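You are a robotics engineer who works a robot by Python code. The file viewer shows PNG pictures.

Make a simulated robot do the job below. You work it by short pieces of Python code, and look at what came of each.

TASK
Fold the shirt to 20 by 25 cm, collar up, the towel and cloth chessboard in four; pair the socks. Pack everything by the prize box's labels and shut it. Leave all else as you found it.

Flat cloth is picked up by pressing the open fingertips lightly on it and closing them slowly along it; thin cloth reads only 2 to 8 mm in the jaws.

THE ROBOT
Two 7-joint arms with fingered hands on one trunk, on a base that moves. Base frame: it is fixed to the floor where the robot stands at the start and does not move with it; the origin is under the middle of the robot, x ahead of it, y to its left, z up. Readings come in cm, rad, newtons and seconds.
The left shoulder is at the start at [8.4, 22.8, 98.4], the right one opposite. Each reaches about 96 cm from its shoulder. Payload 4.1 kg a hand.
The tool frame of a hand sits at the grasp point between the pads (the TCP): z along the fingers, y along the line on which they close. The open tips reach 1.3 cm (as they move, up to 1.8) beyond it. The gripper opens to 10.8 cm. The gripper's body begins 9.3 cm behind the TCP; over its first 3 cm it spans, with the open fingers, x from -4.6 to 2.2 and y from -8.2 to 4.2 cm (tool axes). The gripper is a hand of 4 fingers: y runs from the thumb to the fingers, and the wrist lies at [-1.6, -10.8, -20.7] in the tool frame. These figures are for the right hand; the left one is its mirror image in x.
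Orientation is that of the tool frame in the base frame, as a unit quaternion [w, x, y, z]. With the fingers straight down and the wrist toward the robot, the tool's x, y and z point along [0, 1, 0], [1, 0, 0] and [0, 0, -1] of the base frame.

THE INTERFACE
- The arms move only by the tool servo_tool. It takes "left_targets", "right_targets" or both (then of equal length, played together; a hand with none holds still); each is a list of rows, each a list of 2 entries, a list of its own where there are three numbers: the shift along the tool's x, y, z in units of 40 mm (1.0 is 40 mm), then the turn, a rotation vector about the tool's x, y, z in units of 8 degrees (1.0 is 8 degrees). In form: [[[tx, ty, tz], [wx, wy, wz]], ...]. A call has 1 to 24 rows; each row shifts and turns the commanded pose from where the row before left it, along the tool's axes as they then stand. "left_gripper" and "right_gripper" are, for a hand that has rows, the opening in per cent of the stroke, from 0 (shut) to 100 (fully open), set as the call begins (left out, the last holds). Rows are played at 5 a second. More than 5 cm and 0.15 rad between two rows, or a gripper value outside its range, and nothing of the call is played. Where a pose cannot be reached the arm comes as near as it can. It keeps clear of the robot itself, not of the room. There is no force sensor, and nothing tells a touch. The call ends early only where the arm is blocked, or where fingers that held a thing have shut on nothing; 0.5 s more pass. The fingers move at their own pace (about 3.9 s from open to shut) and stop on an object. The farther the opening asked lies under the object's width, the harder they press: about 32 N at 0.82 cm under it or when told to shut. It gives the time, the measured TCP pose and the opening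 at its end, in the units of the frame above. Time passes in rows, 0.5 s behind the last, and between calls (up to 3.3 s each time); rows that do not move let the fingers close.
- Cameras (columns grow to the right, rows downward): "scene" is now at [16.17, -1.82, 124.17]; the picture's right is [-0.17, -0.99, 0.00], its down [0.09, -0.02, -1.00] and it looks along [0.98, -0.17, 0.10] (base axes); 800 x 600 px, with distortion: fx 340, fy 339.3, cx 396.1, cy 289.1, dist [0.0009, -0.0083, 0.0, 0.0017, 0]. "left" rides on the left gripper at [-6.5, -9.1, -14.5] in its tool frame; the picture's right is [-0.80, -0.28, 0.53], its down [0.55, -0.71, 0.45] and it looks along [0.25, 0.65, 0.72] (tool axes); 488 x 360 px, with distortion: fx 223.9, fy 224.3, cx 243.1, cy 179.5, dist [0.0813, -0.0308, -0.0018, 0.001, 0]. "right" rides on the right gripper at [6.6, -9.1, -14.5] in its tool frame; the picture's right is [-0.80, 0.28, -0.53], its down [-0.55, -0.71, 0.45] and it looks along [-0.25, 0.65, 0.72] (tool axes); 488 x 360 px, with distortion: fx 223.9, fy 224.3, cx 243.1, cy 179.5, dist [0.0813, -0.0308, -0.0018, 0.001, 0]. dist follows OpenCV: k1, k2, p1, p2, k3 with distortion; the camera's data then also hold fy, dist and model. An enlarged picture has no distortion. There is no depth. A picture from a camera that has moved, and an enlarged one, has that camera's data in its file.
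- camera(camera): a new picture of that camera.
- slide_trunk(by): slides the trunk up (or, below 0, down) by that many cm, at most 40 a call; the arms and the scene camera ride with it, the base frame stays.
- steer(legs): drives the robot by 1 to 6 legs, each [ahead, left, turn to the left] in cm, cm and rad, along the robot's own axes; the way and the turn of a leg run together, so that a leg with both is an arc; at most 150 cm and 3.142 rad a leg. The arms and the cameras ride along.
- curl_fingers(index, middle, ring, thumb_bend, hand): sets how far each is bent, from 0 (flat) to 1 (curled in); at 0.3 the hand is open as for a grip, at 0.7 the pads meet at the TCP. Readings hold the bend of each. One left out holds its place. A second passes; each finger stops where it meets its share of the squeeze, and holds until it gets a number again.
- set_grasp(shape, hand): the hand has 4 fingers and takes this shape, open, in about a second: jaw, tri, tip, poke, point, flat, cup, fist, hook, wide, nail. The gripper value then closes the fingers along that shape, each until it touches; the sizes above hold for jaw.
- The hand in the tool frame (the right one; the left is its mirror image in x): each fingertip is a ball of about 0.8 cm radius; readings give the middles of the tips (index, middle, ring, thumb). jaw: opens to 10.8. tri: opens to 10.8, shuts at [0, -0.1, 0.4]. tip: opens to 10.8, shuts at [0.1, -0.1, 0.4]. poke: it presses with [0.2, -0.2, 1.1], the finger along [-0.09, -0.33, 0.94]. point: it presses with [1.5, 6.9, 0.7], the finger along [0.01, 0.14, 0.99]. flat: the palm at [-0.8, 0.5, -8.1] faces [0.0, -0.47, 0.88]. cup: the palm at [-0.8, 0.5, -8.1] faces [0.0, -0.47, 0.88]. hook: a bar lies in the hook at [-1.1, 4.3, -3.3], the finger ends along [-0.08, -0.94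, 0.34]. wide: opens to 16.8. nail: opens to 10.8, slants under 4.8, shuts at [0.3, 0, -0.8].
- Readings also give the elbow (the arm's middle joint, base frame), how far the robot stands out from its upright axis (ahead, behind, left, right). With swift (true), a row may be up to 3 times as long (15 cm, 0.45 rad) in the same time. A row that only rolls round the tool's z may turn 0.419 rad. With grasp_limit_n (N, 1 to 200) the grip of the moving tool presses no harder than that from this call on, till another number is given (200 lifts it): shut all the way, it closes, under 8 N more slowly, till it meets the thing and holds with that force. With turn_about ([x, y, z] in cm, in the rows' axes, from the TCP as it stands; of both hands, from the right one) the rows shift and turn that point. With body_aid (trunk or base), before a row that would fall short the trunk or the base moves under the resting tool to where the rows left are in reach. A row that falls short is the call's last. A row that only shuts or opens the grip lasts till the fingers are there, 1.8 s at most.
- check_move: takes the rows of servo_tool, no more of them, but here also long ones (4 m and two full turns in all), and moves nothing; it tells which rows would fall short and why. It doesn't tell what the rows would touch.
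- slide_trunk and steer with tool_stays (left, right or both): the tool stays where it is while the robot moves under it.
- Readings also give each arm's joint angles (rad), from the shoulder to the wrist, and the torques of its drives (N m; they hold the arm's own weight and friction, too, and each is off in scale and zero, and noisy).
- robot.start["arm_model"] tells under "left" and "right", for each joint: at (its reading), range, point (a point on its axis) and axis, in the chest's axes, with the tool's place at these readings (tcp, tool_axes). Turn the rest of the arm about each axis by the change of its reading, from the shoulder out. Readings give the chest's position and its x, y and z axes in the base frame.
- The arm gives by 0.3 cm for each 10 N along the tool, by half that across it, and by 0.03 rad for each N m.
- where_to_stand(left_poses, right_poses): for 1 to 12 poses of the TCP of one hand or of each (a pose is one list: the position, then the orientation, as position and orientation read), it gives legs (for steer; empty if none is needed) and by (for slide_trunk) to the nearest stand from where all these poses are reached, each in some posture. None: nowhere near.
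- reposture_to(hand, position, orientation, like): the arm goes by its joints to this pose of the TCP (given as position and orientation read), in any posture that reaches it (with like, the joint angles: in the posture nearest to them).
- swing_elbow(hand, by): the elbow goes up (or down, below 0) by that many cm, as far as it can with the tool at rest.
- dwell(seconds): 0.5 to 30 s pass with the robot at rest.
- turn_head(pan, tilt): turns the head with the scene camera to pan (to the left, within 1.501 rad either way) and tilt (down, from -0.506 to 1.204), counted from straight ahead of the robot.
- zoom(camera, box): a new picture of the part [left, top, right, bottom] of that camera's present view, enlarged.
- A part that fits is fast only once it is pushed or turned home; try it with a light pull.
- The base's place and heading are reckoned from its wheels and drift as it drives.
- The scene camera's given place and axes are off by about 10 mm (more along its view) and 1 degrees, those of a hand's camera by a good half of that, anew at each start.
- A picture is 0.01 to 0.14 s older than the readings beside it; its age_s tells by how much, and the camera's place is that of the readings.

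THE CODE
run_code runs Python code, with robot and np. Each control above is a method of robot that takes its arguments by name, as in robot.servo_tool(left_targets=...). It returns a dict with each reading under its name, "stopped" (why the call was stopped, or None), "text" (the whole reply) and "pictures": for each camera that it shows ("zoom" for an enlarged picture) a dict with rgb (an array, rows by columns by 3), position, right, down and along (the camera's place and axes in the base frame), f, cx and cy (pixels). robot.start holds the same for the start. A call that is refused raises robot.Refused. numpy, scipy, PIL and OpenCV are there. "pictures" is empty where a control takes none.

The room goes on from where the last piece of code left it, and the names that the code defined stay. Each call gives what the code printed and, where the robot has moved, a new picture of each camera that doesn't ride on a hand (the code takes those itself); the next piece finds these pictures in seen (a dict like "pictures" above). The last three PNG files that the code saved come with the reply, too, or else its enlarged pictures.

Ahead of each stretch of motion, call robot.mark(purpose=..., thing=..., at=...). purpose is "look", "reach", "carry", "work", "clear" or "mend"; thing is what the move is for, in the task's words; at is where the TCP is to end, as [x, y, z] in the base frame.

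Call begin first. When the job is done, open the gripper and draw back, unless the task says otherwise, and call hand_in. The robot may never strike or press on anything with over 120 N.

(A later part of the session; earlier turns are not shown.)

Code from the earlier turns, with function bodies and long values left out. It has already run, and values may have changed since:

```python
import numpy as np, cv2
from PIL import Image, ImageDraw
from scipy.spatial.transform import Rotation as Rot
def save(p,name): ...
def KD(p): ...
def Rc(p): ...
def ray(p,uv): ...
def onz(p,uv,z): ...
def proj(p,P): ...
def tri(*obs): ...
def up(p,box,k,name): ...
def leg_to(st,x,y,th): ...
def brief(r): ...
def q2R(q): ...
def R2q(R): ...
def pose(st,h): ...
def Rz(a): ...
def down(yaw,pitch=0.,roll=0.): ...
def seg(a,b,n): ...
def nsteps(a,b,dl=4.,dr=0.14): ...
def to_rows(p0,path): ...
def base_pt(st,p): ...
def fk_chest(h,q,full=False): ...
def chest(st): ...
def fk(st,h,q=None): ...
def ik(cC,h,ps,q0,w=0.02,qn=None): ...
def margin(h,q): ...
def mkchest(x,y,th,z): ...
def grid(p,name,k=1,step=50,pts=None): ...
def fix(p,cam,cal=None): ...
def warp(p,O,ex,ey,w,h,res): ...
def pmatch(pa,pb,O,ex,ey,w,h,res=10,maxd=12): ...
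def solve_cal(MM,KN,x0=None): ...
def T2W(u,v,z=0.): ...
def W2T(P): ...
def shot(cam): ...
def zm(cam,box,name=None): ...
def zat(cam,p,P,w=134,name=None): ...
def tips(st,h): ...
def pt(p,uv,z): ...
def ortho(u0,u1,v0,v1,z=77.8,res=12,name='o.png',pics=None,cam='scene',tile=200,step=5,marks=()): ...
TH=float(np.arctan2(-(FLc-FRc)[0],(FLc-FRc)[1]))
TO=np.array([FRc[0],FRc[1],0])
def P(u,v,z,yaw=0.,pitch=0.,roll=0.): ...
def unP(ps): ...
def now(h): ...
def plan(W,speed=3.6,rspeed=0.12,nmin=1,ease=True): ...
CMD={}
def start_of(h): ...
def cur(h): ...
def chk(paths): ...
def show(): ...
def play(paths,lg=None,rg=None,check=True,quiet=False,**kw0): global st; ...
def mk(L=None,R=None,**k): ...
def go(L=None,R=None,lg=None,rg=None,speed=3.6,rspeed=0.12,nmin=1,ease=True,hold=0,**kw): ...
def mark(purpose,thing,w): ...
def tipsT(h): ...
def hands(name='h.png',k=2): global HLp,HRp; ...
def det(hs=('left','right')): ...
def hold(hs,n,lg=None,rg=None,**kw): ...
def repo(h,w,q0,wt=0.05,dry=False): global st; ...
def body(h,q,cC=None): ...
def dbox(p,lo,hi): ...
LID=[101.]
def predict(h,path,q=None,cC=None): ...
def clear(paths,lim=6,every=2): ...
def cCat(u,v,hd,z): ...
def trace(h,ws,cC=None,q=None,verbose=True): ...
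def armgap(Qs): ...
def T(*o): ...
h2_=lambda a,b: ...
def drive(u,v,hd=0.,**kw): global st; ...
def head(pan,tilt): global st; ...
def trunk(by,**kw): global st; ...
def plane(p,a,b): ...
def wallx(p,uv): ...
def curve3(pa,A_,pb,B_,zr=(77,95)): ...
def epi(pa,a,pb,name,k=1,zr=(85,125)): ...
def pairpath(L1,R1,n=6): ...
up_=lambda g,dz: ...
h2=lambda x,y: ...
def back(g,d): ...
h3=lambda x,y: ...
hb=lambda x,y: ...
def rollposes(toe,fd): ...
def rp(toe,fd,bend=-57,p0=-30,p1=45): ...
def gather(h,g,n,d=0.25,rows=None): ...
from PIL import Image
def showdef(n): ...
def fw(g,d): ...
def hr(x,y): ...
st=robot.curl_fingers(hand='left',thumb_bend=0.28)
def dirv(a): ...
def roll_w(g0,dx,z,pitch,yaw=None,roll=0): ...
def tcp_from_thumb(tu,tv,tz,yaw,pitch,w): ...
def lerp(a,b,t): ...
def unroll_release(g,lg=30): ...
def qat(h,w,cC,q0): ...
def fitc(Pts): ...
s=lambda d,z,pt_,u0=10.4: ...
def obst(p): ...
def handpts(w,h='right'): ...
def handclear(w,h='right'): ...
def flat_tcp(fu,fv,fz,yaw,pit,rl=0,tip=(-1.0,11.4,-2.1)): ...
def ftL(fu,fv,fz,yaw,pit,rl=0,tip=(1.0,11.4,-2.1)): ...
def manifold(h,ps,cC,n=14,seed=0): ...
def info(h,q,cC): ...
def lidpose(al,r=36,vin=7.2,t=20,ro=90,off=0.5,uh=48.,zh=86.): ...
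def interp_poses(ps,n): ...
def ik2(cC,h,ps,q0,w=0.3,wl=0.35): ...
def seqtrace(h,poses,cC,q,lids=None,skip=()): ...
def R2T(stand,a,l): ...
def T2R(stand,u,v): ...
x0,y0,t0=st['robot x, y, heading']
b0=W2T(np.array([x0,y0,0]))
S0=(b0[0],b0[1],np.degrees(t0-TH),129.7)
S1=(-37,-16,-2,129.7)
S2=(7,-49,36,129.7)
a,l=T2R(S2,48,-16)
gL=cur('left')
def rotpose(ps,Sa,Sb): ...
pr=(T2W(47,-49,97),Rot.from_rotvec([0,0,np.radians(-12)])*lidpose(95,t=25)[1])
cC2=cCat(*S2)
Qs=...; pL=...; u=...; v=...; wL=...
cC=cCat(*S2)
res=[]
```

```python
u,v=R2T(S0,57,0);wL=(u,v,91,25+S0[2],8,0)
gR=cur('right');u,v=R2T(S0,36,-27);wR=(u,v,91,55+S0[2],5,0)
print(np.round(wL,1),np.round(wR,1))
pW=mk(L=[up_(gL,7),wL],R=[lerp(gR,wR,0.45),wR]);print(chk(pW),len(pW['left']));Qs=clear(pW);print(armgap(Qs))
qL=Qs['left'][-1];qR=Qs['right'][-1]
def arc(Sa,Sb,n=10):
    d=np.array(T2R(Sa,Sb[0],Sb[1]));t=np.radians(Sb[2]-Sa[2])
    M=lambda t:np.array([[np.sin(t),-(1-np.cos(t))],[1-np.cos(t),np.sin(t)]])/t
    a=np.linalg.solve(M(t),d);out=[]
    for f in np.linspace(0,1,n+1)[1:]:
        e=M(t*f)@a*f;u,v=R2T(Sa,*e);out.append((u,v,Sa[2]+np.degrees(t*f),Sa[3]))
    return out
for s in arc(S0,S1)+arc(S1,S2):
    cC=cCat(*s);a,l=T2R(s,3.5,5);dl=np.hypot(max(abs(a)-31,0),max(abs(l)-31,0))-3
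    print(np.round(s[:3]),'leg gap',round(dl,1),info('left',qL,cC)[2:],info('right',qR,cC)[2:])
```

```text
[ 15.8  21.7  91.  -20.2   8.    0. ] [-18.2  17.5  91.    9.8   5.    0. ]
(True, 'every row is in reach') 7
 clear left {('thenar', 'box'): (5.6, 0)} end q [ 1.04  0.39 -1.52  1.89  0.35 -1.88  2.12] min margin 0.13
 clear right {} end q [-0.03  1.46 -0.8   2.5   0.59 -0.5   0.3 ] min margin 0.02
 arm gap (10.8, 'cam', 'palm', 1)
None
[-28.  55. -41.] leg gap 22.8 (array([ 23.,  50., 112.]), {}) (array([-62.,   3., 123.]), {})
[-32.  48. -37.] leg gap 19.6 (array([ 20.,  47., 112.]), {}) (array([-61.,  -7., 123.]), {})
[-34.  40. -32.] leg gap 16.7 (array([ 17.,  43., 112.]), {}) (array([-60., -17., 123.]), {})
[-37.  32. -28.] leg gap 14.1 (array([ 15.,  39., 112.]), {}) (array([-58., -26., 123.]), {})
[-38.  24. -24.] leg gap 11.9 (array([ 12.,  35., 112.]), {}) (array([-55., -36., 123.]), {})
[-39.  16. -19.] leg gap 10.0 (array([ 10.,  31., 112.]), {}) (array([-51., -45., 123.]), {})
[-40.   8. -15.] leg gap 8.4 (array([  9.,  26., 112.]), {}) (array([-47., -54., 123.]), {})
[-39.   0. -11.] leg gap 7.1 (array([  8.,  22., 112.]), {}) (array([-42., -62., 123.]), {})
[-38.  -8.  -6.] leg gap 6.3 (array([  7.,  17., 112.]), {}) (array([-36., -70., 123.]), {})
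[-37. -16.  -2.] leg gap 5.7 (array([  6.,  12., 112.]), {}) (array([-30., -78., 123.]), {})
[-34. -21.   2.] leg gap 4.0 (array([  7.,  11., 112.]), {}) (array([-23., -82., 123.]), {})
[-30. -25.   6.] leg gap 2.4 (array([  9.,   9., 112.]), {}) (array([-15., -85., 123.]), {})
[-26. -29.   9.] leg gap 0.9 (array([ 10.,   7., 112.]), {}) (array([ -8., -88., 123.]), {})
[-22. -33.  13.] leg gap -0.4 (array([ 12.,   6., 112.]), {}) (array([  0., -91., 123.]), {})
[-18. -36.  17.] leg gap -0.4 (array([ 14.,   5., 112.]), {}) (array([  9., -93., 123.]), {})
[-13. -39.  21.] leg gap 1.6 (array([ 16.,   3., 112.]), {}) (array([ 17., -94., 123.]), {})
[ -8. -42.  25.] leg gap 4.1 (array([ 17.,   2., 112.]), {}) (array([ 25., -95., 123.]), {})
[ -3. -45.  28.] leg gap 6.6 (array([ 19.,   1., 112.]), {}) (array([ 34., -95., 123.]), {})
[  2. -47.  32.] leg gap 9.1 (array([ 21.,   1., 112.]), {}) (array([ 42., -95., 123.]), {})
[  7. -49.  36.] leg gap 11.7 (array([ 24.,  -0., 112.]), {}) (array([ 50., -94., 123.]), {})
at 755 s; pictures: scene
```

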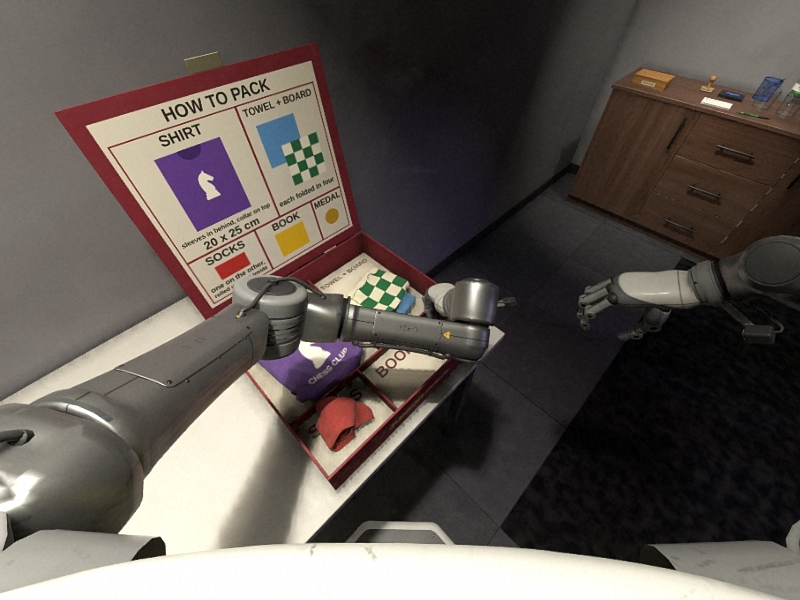

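```python
S1=(-41,-27,0,129.7)
for s in arc(S0,S1,6)+arc(S1,S2,8):
    a,l=T2R(s,3.5,5);dl=np.hypot(max(abs(a)-31,0),max(abs(l)-31,0))-3;print(np.round(s[:3]),round(dl,1),end='; ')
u,v=R2T(S0,38,-27);wR=(u,v,87,55+S0[2],5,0)
pW=mk(L=[up_(gL,7),wL],R=[lerp(gR,wR,0.4),wR]);print(chk(pW),len(pW['left']));Qs=clear(pW);armgap(Qs)
mark('clear','medal',wL)
play(pW)
print(st['left_joint angles'],st['right_joint angles'],st['stands out'])
```

```text
[-32.  49. -38.] 20.8; [-38.  34. -30.] 16.4; [-42.  19. -23.] 13.1; [-43.   4. -15.] 11.0; [-43. -12.  -8.] 10.1; [-41. -27.   0.] 10.5; [-36. -31.   4.] 8.3; [-30. -35.   9.] 6.5; [-25. -39.  14.] 5.3; [-19. -42.  18.] 5.1; [-13. -44.  22.] 5.9; [ -6. -46.  27.] 7.5; [  0. -48.  32.] 9.5; [  7. -49.  36.] 11.7; (True, 'every row is in reach') 7
 clear left {('thenar', 'box'): (5.6, 0)} end q [ 1.04  0.39 -1.52  1.89  0.35 -1.88  2.13] min margin 0.13
 clear right {} end q [ 0.02  1.35 -0.85  2.38  0.63 -0.51  0.21] min margin 0.13
 arm gap (10.4, 'cam', 'palm', 1)
t 756.1 stopped stopped in row 1 (left hand): the held thing left the tool; the commanded pose is now the measured one base [-24.41  62.12] -0.789 chest 129.68
  left [ 11.04  11.5   84.51 -24.91   0.49   0.91] err [ -4.73 -10.18  -6.49] w 3.19 elbow [ 19.  46. 111.] q [ 1.08  0.13 -1.53  1.43  0.47 -1.59  2.  ]
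  right [-17.05   3.67  99.28  19.42   4.99   0.24] err [ -0.27 -12.46  12.28] w 4.62 elbow [-57.   8. 136.] q [ 0.76  1.71 -1.13  2.23  2.   -0.51 -0.75]
time_s: 756.1
left_position: [64.36, -4.24, 84.51]
left_orientation: [0.0, 0.879, 0.476, 0.009]
left_width: 3.19
left_shape: jaw
left_bend: [0.58, 0.58, 0.58, 0.58]
left_fingertips: [[-0.78, 2.29, 0.39], [0.88, 2.45, 0.44], [2.75, 2.45, 0.0], [0.12, -2.42, 0.32]]
left_joint angles: [1.08, 0.131, -1.527, 1.429, 0.468, -1.593, 1.997]
left_joint torques: [21.75, -0.51, 4.91, 3.55, -1.56, -0.33, -0.07]
left_elbow: [77.2, 29.1, 111.3]
right_position: [35.44, -7.98, 99.28]
right_orientation: [0.026, 0.634, 0.772, 0.035]
right_width: 4.62
right_shape: jaw
right_bend: [0.53, 0.53, 0.53, 0.52]
right_fi
Traceback (most recent call last):
  File "code295", line 7, in <module>
    play(pW)
    ~~~~^^^^
RuntimeError: stopped or off the path
at 756 s; pictures: scene
```

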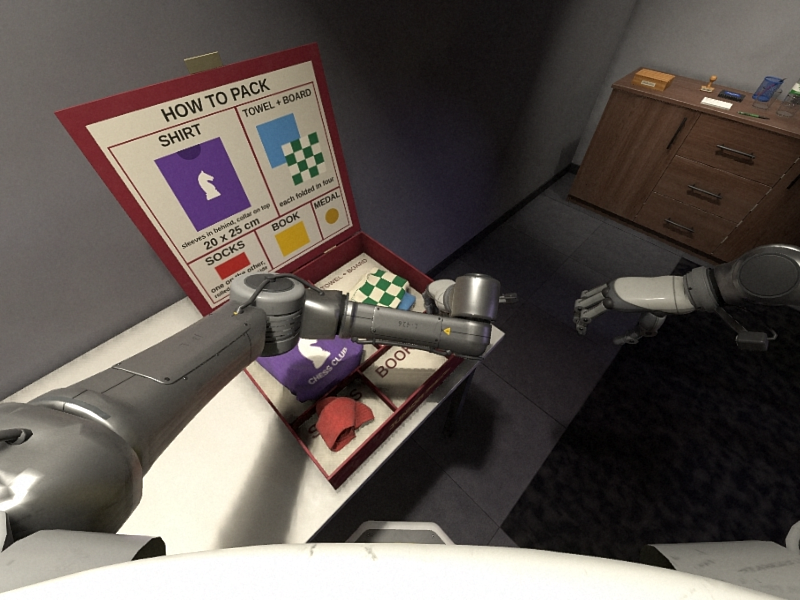

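```python
gL=cur('left');gR=cur('right')
pW=mk(L=[up_(gL,6),wL],R=[lerp(gR,wR,0.4),wR]);print(chk(pW),len(pW['left']))
mark('clear','medal',wL)
play(pW,lg=45)
print(st['left_joint angles'],st['right_joint angles'],st['stands out'])
hands()
```

```text
(True, 'every row is in reach') 7
t 757.9 stopped None base [-24.41  62.12] -0.789 chest 129.66
  left [ 15.79  21.72  91.03 -20.01   8.12  -0.05] err [0.02 0.03 0.03] w 4.66 elbow [ 26.  53. 112.] q [ 1.03  0.39 -1.52  1.9   0.35 -1.89  2.13]
  right [-16.76  16.11  87.02  10.01   5.02  -0.24] err [ 0.01 -0.02  0.02] w 4.62 elbow [-60.  11. 121.] q [ 0.13  1.42 -1.02  2.37  0.47 -0.41  0.38]
[1.035, 0.391, -1.52, 1.902, 0.349, -1.892, 2.126] [0.134, 1.415, -1.025, 2.368, 0.471, -0.414, 0.379] [63.0, 29.0, 36.0, 69.0]
at 758 s; pictures: scene, h.png
```

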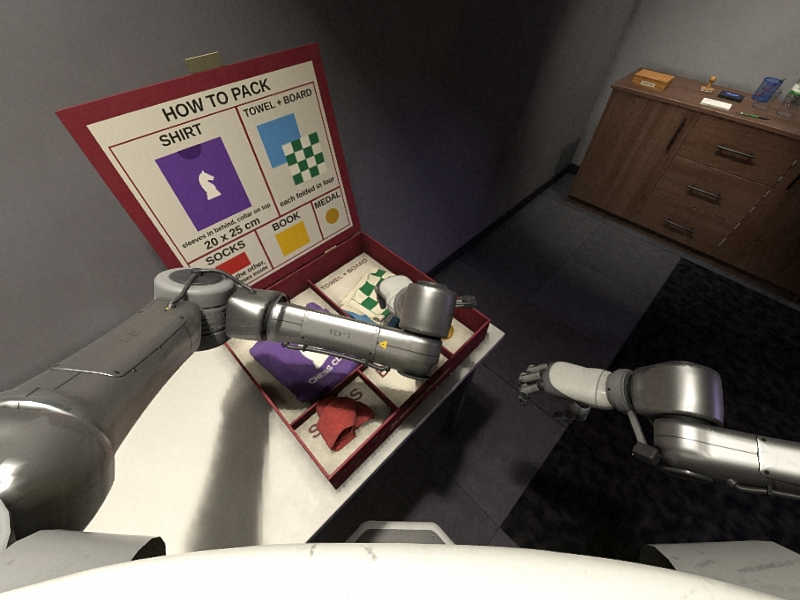

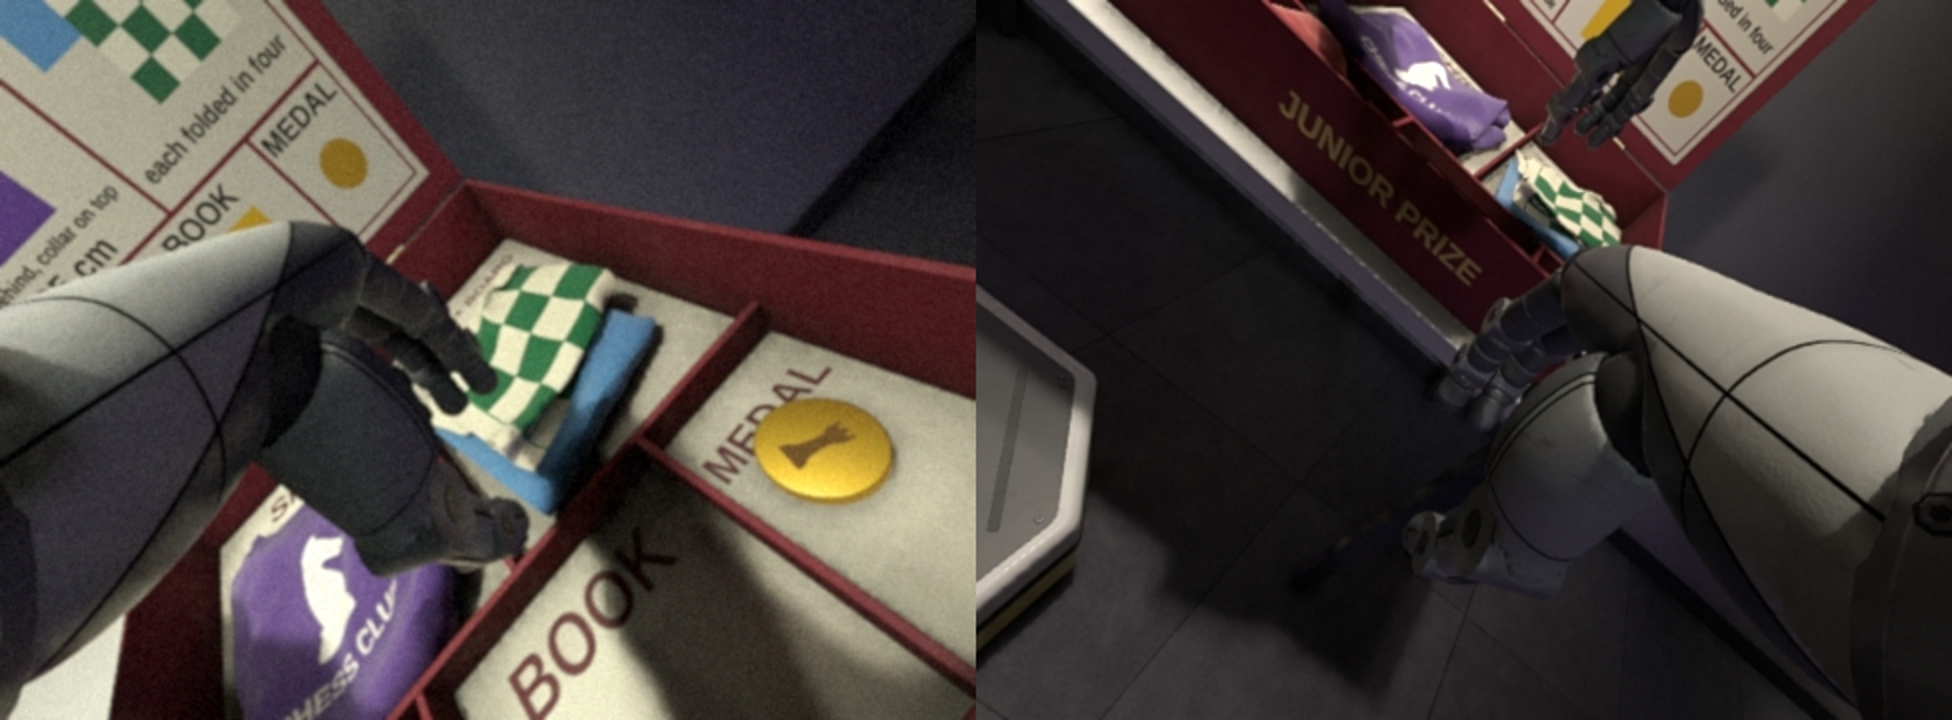

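```python
b1=T2W(S1[0],S1[1]);b2=T2W(S2[0],S2[1])
l1=leg_to(st,b1[0],b1[1],TH+np.radians(S1[2]))
l2=leg_to({'robot x, y, heading':(b1[0],b1[1],TH+np.radians(S1[2]))},b2[0],b2[1],TH+np.radians(S2[2]))
print(l1,l2)
mark('reach','book',(53,-15.5,91))
st=robot.steer(legs=[l1,l2]);CMD.clear();show()
head(0.55,0.75)
```

```text
[19.415492579516965, -90.9929654661825, 0.7885936518420856] [39.49887051632978, -36.35106631625185, 0.6283185307179586]
t 765.5 stopped None base [  8.63 -46.96] 0.633 chest 129.65
  left [ 54.86 -13.38  90.93  61.4    8.01   0.25] err [0. 0. 0.] w 4.66 elbow [ 25.   2. 112.] q [ 1.03  0.39 -1.52  1.91  0.35 -1.9   2.13]
  right [ 55.6  -46.31  86.98  91.56   5.06  -0.05] err [0. 0. 0.] w 4.62 elbow [ 54. -90. 121.] q [ 0.13  1.42 -1.02  2.37  0.47 -0.42  0.38]
at 767 s; pictures: scene
```

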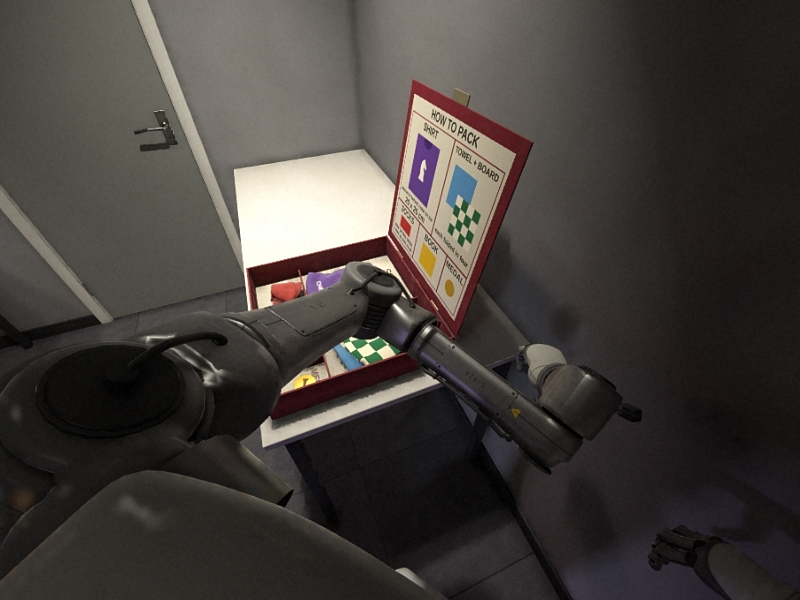

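```python
S=shot('scene');hands()
for n in ['proj','ray','pt','T','zat','zm','shot']:
    try: showdef(n)
    except Exception as e: print(n,e)
```

```text
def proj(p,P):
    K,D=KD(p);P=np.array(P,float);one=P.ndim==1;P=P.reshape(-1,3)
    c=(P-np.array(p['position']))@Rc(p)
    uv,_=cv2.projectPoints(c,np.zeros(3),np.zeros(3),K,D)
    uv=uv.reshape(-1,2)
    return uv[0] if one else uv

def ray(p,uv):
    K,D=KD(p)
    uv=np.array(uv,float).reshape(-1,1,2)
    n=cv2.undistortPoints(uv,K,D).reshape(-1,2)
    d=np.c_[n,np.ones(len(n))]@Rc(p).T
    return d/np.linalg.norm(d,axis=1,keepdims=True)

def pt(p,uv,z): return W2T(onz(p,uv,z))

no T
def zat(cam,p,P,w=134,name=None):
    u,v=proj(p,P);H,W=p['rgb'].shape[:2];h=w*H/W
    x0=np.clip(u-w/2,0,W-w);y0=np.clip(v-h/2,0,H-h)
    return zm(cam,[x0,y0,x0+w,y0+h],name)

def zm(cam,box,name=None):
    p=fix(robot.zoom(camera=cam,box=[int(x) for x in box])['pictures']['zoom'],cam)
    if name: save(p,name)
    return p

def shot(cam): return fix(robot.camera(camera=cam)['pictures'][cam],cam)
at 767 s; pictures: h.png
```

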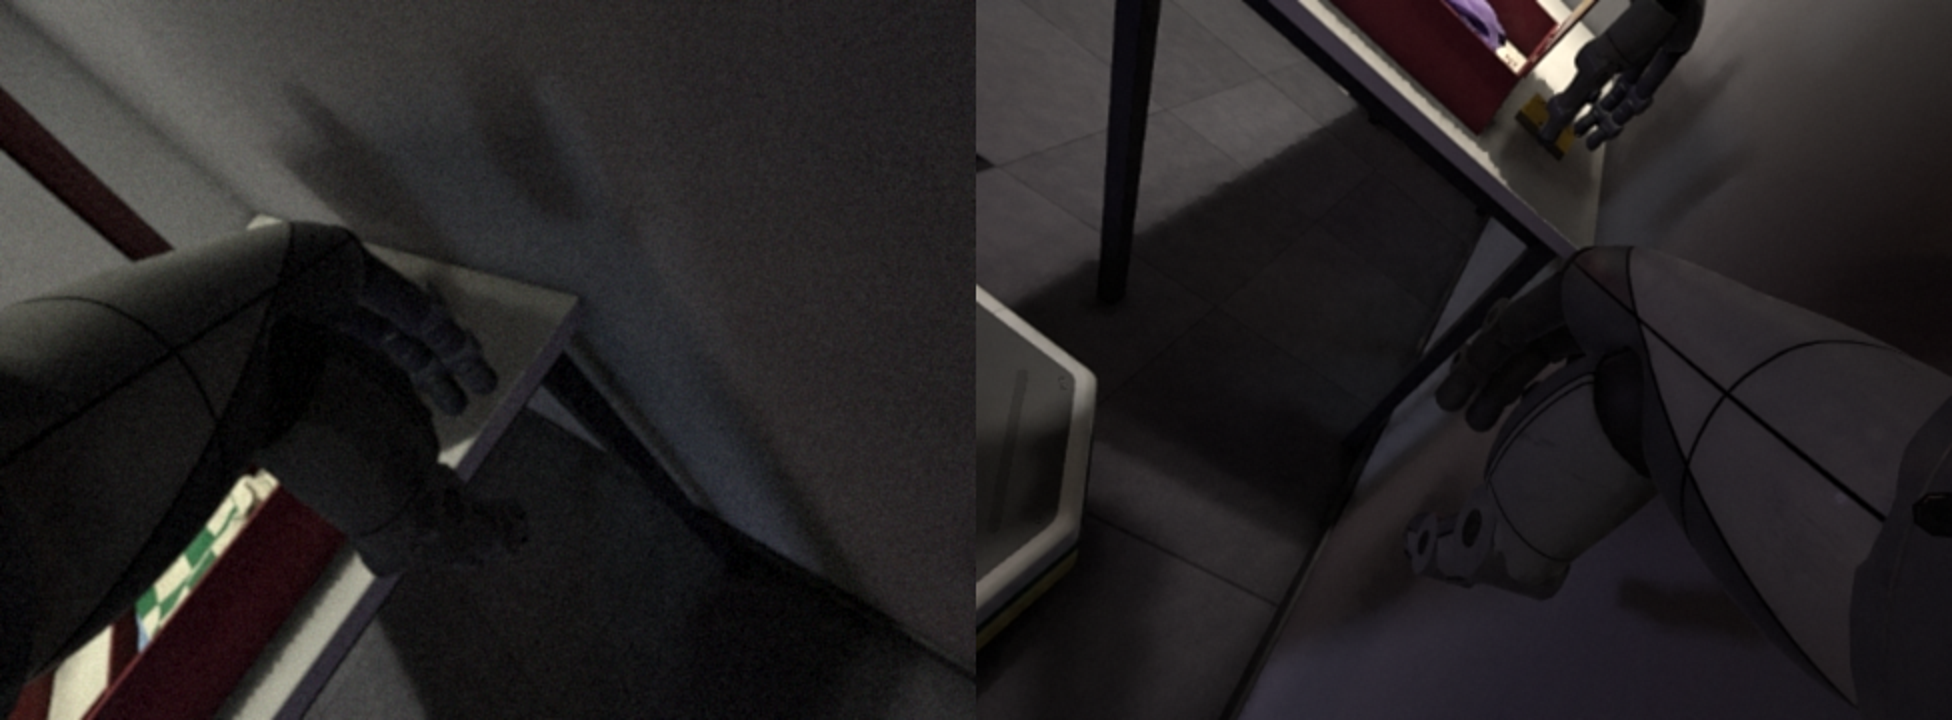

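```python
def overlay(p,pts,name,k=1,gain=1.0,segs=()):
    im=np.clip((p['rgb']/255.)**(1/gain)*255,0,255).astype(np.uint8)
    im=Image.fromarray(im).resize((im.shape[1]*k,im.shape[0]*k),Image.BICUBIC);d=ImageDraw.Draw(im)
    for t in pts:
        x,y=(proj(p,T2W(*t))+0.5)*k-0.5;d.ellipse([x-2,y-2,x+2,y+2],outline=(0,255,255))
    for a,b in segs:
        for f in np.linspace(0,1,25):
            t=np.array(a)*(1-f)+np.array(b)*f;W_=T2W(*t)
            if (W_-np.array(p['position']))@np.array(p['along'])<3: continue
            x,y=(proj(p,W_)+0.5)*k-0.5;d.point([x,y],fill=(0,255,255))
    if name: im.save(name)
    return im
KP=[(0,0,77.6),(69.2,0,77.6),(0,150,77.6),(69.2,150,77.6),(2,5.2,86),(47.8,5.2,86),(2,52.6,86),(47.8,52.6,86),(2,5.2,77.6),(47.8,5.2,77.6),(56.8,5.2,131.1),(56.8,52.6,131.1)]
Z1=zm('scene',[230,300,470,480]);overlay(Z1,KP,'z1.png',gain=1.3)
Z2=zm('scene',[200,130,440,310]);overlay(Z2,KP,'z2.png')
Z3=zm('scene',[380,60,620,240]);overlay(Z3,KP,'z3.png',gain=1.3)
print(Z1['rgb'].shape)
```

```text
(602, 800, 3)
at 767 s; pictures: z1.png, z2.png, z3.png
```

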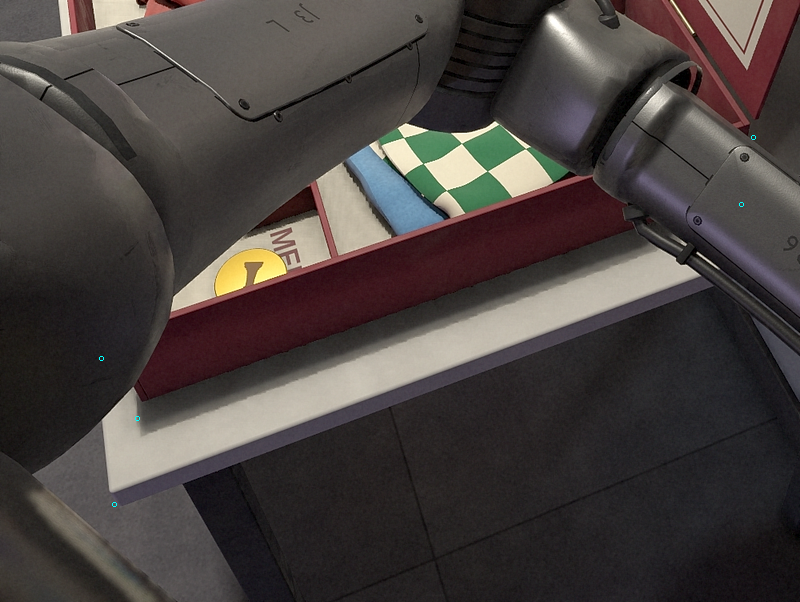

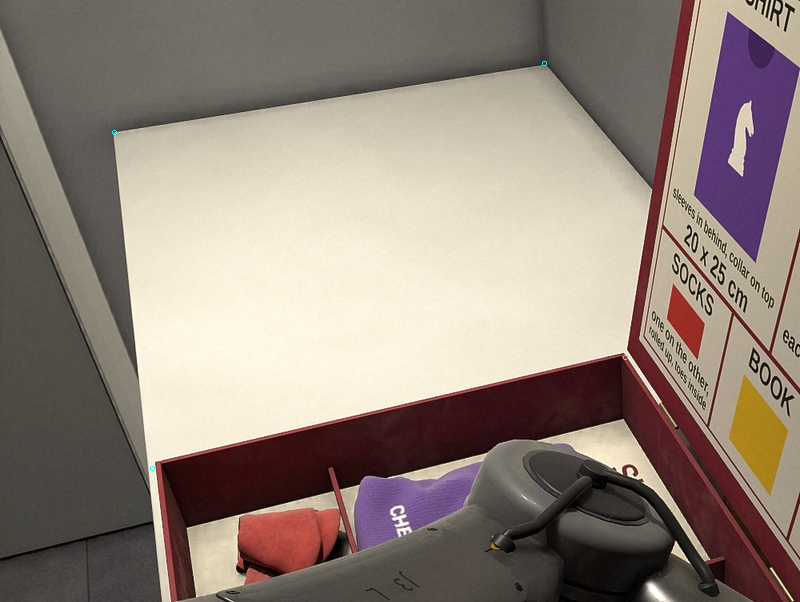

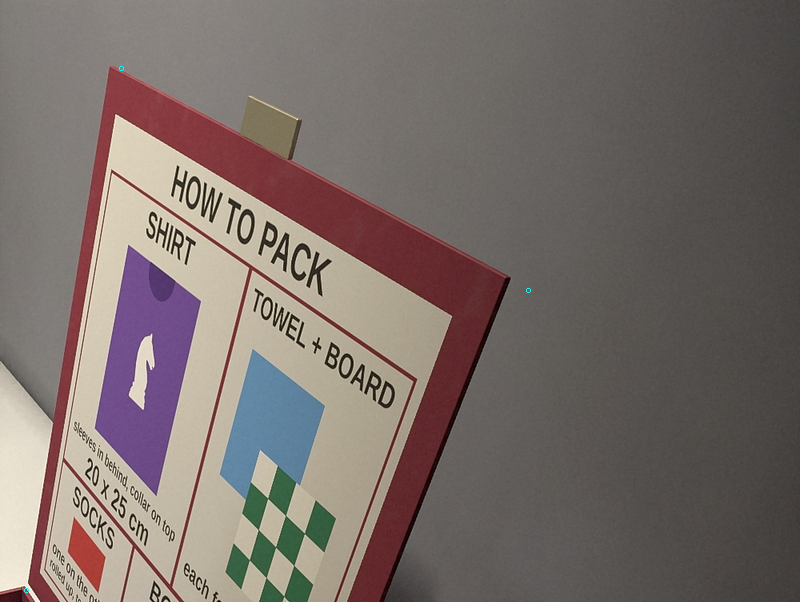

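```python
print('table FR',pt(Z1,(109,491),77.6),'edge',pt(Z1,(700,279),77.6))
print('box FR bottom',pt(Z1,(145,401),77.6),'bottom edge',pt(Z1,(620,233),77.6),'rim',pt(Z1,(175,316),86),pt(Z1,(585,179),86),'hinge corner',pt(Z1,(749,125),86))
print('far',pt(Z2,(114,133),77.6),pt(Z2,(546,65),77.6),'box',pt(Z2,(155,462),86),pt(Z2,(624,353),86))
print('table BR (left cam)',pt(HLp,(579/2,297/2),77.6),pt(HLp,(455/2,468/2),77.6))
def ptv(p,uv,v):
    d=ray(p,uv)[0];o=np.array(p['position']);a=W2T(o);b=W2T(o+d)-a;return a+b*(v-a[1])/b[1]
print('lid top right',ptv(Z3,(503,278),6.3),ptv(Z3,(510,278),6.3),'top left',ptv(Z3,(110,67),53.6))
ZR=zm('right',[220,0,380,120]);overlay(ZR,KP+[(50.35,21.1,79.2),(60.4,20.4,79.2),(51.2,35.2,79.2),(61.05,34.4,79.2)],'z1.png',k=2,gain=1.8)
print(W2T(np.array(ZR['position'])),W2T(np.array(HLp['position'])),W2T(np.array(S['position'])))
```

```text
table FR [-0.25  1.01 77.6 ] edge [41.85  0.59 77.6 ]
box FR bottom [ 2.63  6.28 77.6 ] bottom edge [37.98  6.38 77.6 ] rim [ 6.66  6.44 86.  ] [35.04  6.44 86.  ] hinge corner [48.04  6.37 86.  ]
far [ -0.1  149.77  77.6 ] [ 69.23 149.38  77.6 ] box [ 2.31 53.39 86.  ] [47.91 53.33 86.  ]
table BR (left cam) [69.67  0.94 77.6 ] [51.44  1.   77.6 ]
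lid top right [ 56.07   6.3  131.42] [ 56.5    6.3  131.36] top left [ 56.32  53.6  131.04]
[ 49.32 -56.76 101.41] [ 54.87 -26.5  104.22] [ 16.43 -36.93 151.85]
at 767 s; pictures: z1.png
```

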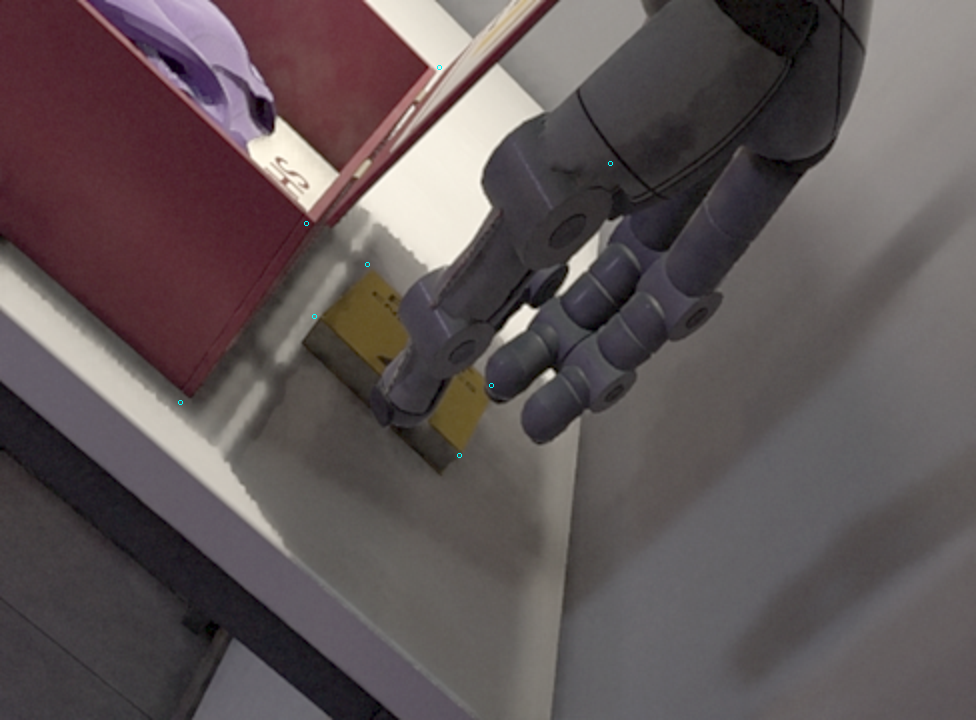

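```python
showdef('T2W');showdef('W2T')
TO_old=np.array(TO,float).copy();TO=T2W(0.25,1.05,0)[:len(TO)];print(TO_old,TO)
print('check',pt(Z1,(145,401),77.6))
k=lambda x,y:(x/2,y/2)
print('book bottom',pt(ZR,k(304,342),77.6),pt(ZR,k(442,473),77.6))
print('box BR bottom',pt(ZR,k(189,398),77.6),'rim',pt(ZR,k(314,222),86))
for z in (79.1,79.4,79.7):
    print(z,'book top',pt(ZR,k(322,316),z),pt(ZR,k(460,452),z),pt(ZR,k(372,269),z))
print('table back edge',pt(ZR,k(552,716),77.6),pt(ZR,k(580,425),77.6))
ZL=zm('left',[200,100,440,280]);overlay(ZL,[(69.2,0,77.6),(70,0,0),(70,-20,0),(70,-40,0),(73,0,0),(73,-20,0),(73,-40,0)],'z2.png',k=2,gain=2.2)
```

```text
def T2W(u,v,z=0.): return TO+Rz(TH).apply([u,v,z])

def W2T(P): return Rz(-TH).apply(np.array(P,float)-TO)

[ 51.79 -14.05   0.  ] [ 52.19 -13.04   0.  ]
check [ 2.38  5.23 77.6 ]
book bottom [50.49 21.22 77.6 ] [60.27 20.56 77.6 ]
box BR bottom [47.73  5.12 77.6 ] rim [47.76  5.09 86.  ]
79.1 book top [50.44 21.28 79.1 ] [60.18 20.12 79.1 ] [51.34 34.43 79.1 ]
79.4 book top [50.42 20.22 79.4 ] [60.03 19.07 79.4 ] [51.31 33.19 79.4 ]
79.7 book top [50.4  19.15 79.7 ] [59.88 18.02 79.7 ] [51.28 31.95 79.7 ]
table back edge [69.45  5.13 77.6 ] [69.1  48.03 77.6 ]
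at 767 s; pictures: z2.png
```

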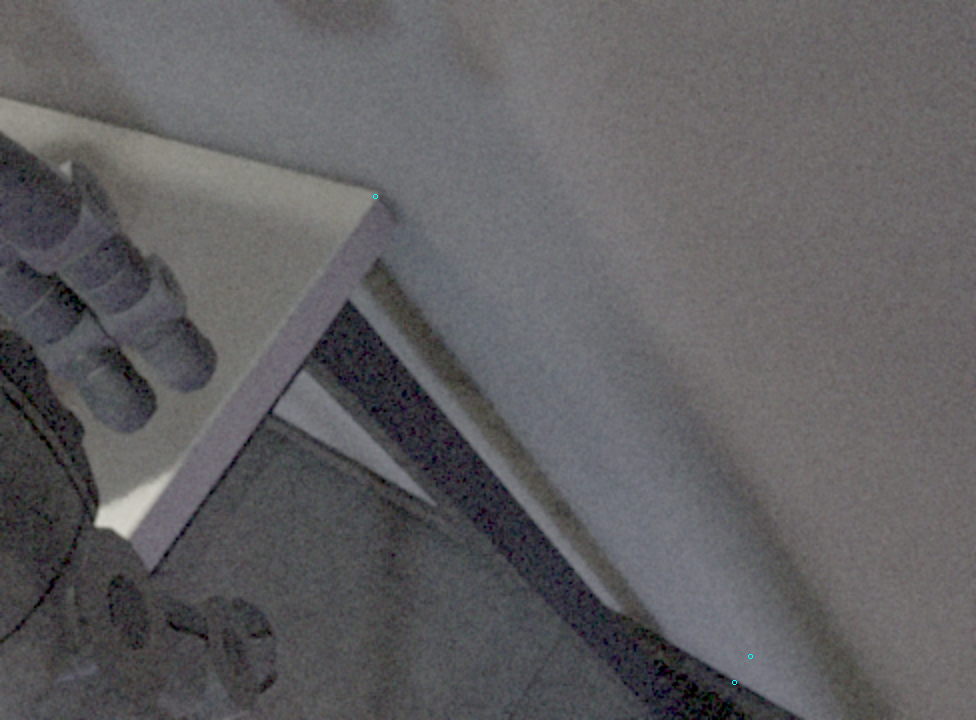

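```python
mark('reach','book',(56.5,13,75.5))
st=robot.set_grasp(shape='flat',hand='left');CMD.clear();show()
print(st['left_fingertips'],st['left_bend'],tipsT('left'))
ZR=zm('right',[220,0,420,150]);overlay(ZR,[],'z1.png',k=2,gain=1.8)
hands()
```

```text
t 767.8 stopped None base [  8.36 -48.05] 0.639 chest 129.65
  left [ 54.47 -14.45  91.    61.41   8.16   0.18] err [0. 0. 0.] w 10.37 elbow [ 25.   1. 112.] q [ 1.03  0.39 -1.52  1.9   0.35 -1.9   2.13]
  right [ 55.19 -47.42  87.03  91.45   4.94  -0.05] err [0. 0. 0.] w 4.62 elbow [ 54. -91. 121.] q [ 0.14  1.42 -1.02  2.37  0.47 -0.41  0.38]
[[-1.28, 10.12, -2.24], [1.15, 11.08, -1.75], [3.38, 9.86, -1.8], [-1.39, 5.17, -2.85]] [0.03, 0.02, 0.06, 0.32] [[ 60.24  -6.55  94.65]
 [ 58.59  -4.49  94.31]
 [ 56.05  -4.49  94.19]
 [ 57.95 -10.98  94.55]]
at 768 s; pictures: scene, z1.png, h.png
```

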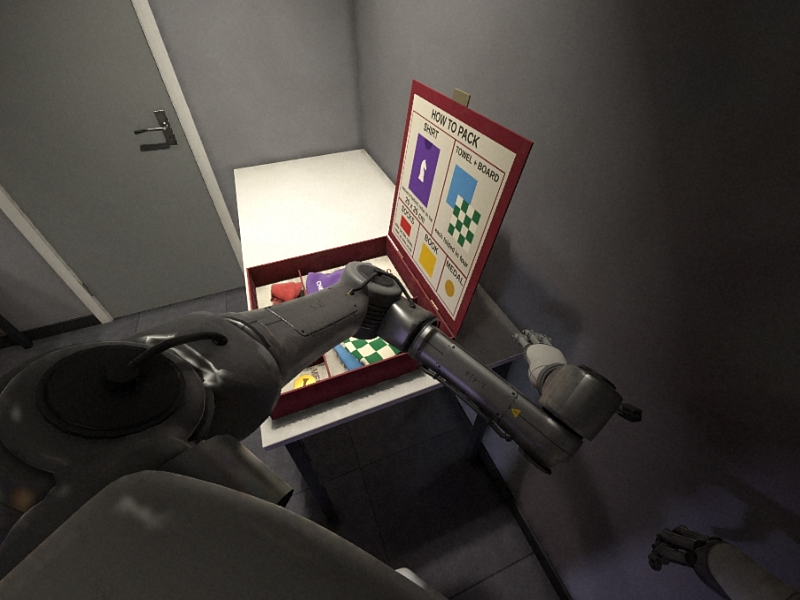

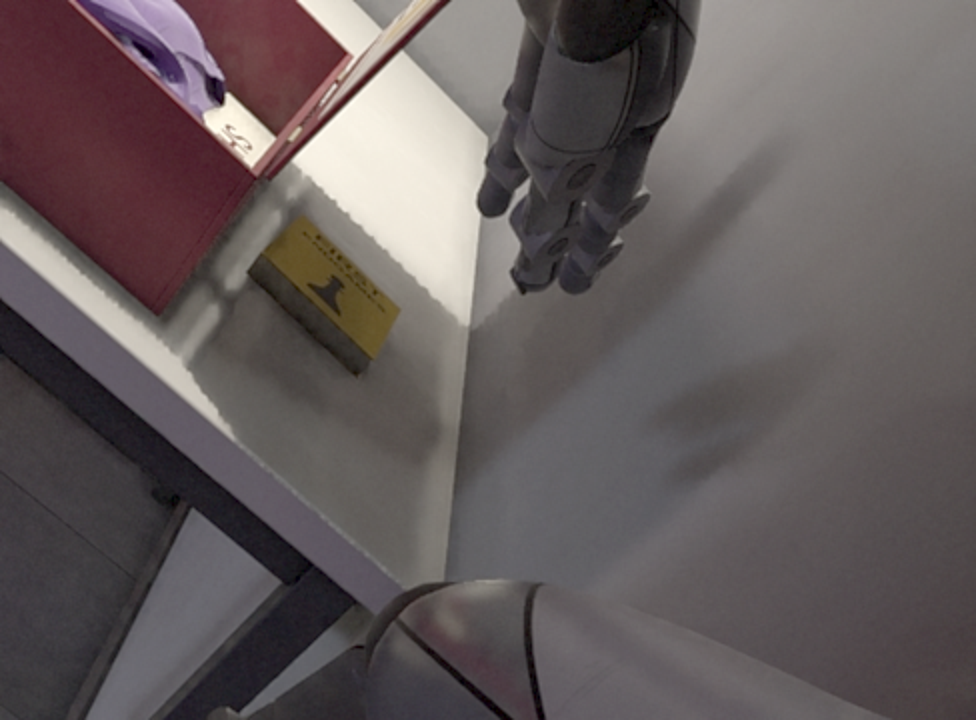

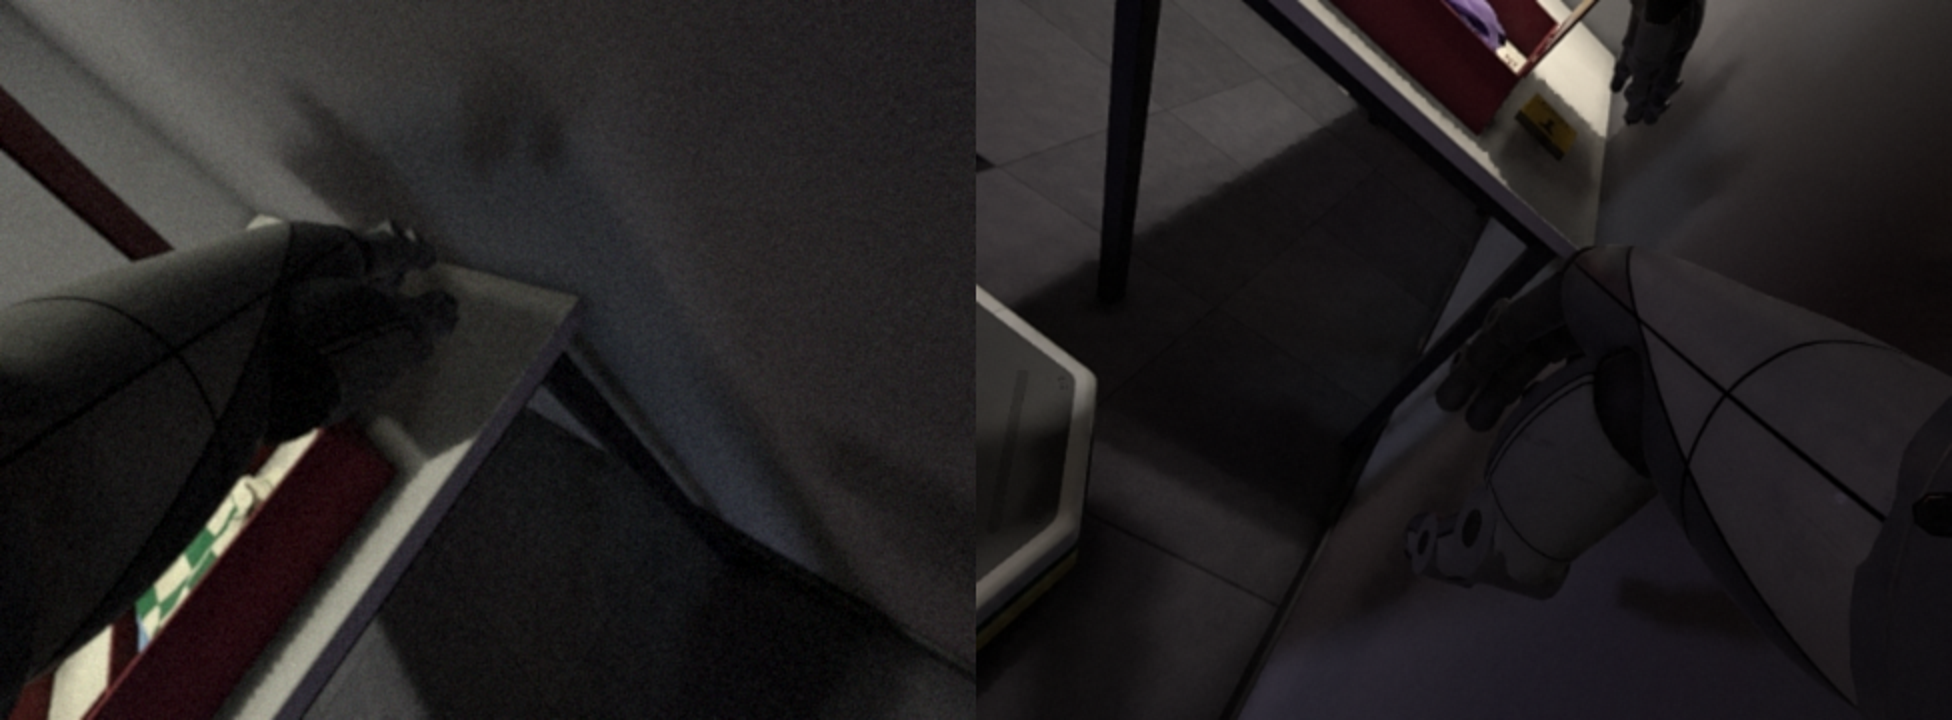

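```python
r_=robot.camera(camera='left');print(r_.get('left_fingertips'),r_.get('left_bend'),r_.get('time_s'))
TIP=(1.15,11.1,-1.75)
def obst(p):
    o={'table':dbox(p,(0,0,73),(69.2,150,77.6)),'backwall':70-p[0],
       'box':min(dbox(p,(2.2,5.2,77),(2.9,52.4,86)),dbox(p,(47.1,5.2,77),(47.8,52.4,86)),dbox(p,(2.2,5.2,77),(47.8,5.9,86)),dbox(p,(2.2,51.7,77),(47.8,52.4,86)))}
    a=np.radians(LID[0]);e1=np.array([-np.cos(a),0,np.sin(a)]);e2=np.array([np.sin(a),0,np.cos(a)]);r=p-np.array([47.9,0,86.1])
    o['lid']=dbox(np.array([r@e1,p[1],r@e2]),(0,5.2,0),(46.2,52.4,0.7))
    return o
LID[0]=100.2
for yaw,pit,fu,fv in [(91,11,55.6,24),(90,11,55.6,24),(92,11,55.6,24.5),(91,14,55.6,24.5)]:
    Wd=[ftL(57,5,87,82,pit,0,TIP),ftL(55.8,16,83,yaw-1,pit,0,TIP),ftL(fu,fv,81,yaw,pit,0,TIP)]
    p=mk(L=Wd);print(yaw,pit,np.round(Wd[-1],1),chk(p));Qs=clear(p,lim=5,every=1)
```

```text
None None None
91 11 [56.9 13.5 77.2 91.  11.   0. ] (True, 'every row is in reach')
 clear left {('cam', 'backwall'): (3.4, 9), ('palm', 'lid'): (2.4, 7), ('palm', 'box'): (3.9, 9), ('cuff', 'lid'): (1.6, 9), ('wrist', 'lid'): (2.4, 9), ('thenar', 'table'): (4.2, 9), ('fore', 'lid'): (4.6, 9)} end q [ 0.98  0.34 -1.52  0.93  0.45 -1.37  2.15] min margin 0.12
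90 11 [56.8 13.4 77.2 90.  11.   0. ] (True, 'every row is in reach')
 clear left {('cam', 'backwall'): (3.8, 9), ('palm', 'lid'): (2.2, 7), ('palm', 'box'): (3.7, 9), ('cuff', 'lid'): (1.3, 9), ('wrist', 'lid'): (2.1, 9), ('thenar', 'table'): (4.2, 9), ('fore', 'lid'): (4.6, 9), ('cuff', 'box'): (5.0, 9)} end q [ 0.97  0.35 -1.52  0.96  0.44 -1.37  2.15] min margin 0.12
92 11 [57.1 14.  77.2 92.  11.   0. ] (True, 'every row is in reach')
 clear left {('cam', 'backwall'): (3.0, 10), ('palm', 'lid'): (2.5, 7), ('palm', 'box'): (4.1, 10), ('cuff', 'lid'): (1.8, 10), ('wrist', 'lid'): (2.4, 10), ('thenar', 'table'): (4.2, 10), ('fore', 'lid'): (4.2, 10)} end q [ 0.98  0.32 -1.52  0.89  0.46 -1.36  2.15] min margin 0.12
91 14 [56.9 14.2 76.6 91.  14.   0. ] (True, 'every row is in reach')
 clear left {('cam', 'backwall'): (3.4, 9), ('palm', 'lid'): (2.5, 7), ('palm', 'box'): (3.8, 10), ('cuff', 'lid'): (1.8, 10), ('thenar', 'table'): (3.3, 10), ('wrist', 'lid'): (2.8, 10), ('fore', 'lid'): (4.7, 10), ('cuff', 'box'): (4.7, 10)} end q [ 0.98  0.31 -1.56  0.87  0.42 -1.36  2.18] min margin 0.12
at 768 s; pictures: scene
```

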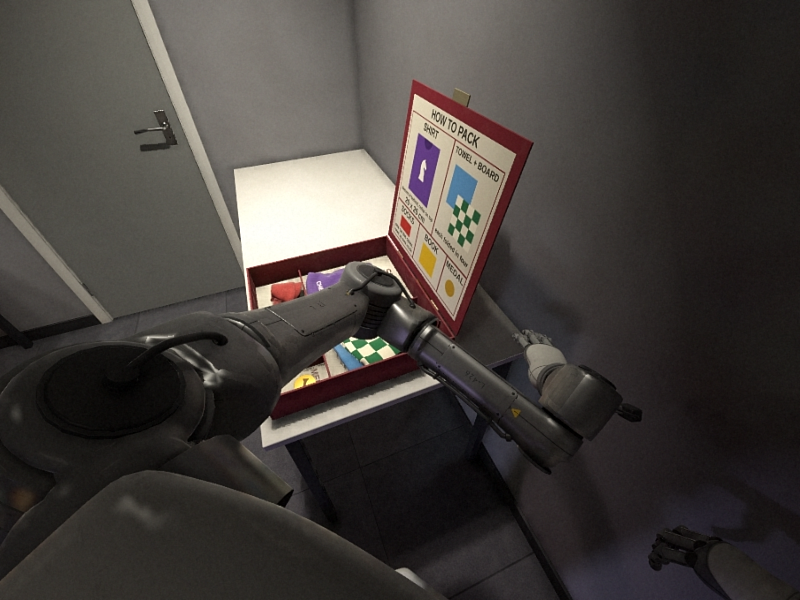

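```python
Wd=[ftL(57.2,5,88,80,11,0,TIP),ftL(56.3,13,84.5,90,13,0,TIP),ftL(56,19,82.8,92,13,0,TIP)]
p=mk(L=Wd,speed=3.2);print(chk(p));Qs=clear(p,lim=5,every=1)
mark('reach','book',ftL(56,24,79.8,92,13,0,TIP))
play(p)
print(st['left_fingertips'],st['left_bend'],tipsT('left'))
S=shot('scene');Z1=zm('scene',[400,240,640,420]);overlay(Z1,[],'z1.png',gain=1.6)
hands()
```

```text
(True, 'every row is in reach')
 clear left {('cam', 'backwall'): (2.6, 9), ('palm', 'lid'): (2.9, 8), ('palm', 'box'): (4.8, 9)} end q [ 0.98  0.31 -1.52  1.03  0.42 -1.53  2.22] min margin 0.12
t 770.3 stopped None base [  8.36 -48.05] 0.639 chest 129.7
  left [57.55  8.69 78.61 91.85 12.99  0.15] err [0.04 0.06 0.01] w 10.37 elbow [ 25.  -2. 110.] q [ 0.98  0.32 -1.51  1.05  0.41 -1.54  2.22]
  right [ 55.18 -47.42  87.04  91.45   4.95  -0.17] err [0. 0. 0.] w 4.62 elbow [ 54. -91. 122.] q [ 0.13  1.42 -1.02  2.37  0.47 -0.41  0.38]
[[-1.25, 10.3, -2.6], [1.14, 11.59, -2.12], [3.53, 10.15, -2.18], [-1.33, 5.25, -3.0]] [0.0, 0.0, 0.01, 0.71] [[58.5  18.18 83.46]
 [56.07 19.46 83.28]
 [53.73 17.97 83.02]
 [58.75 13.17 82.71]]
at 770 s; pictures: scene, z1.png, h.png
```

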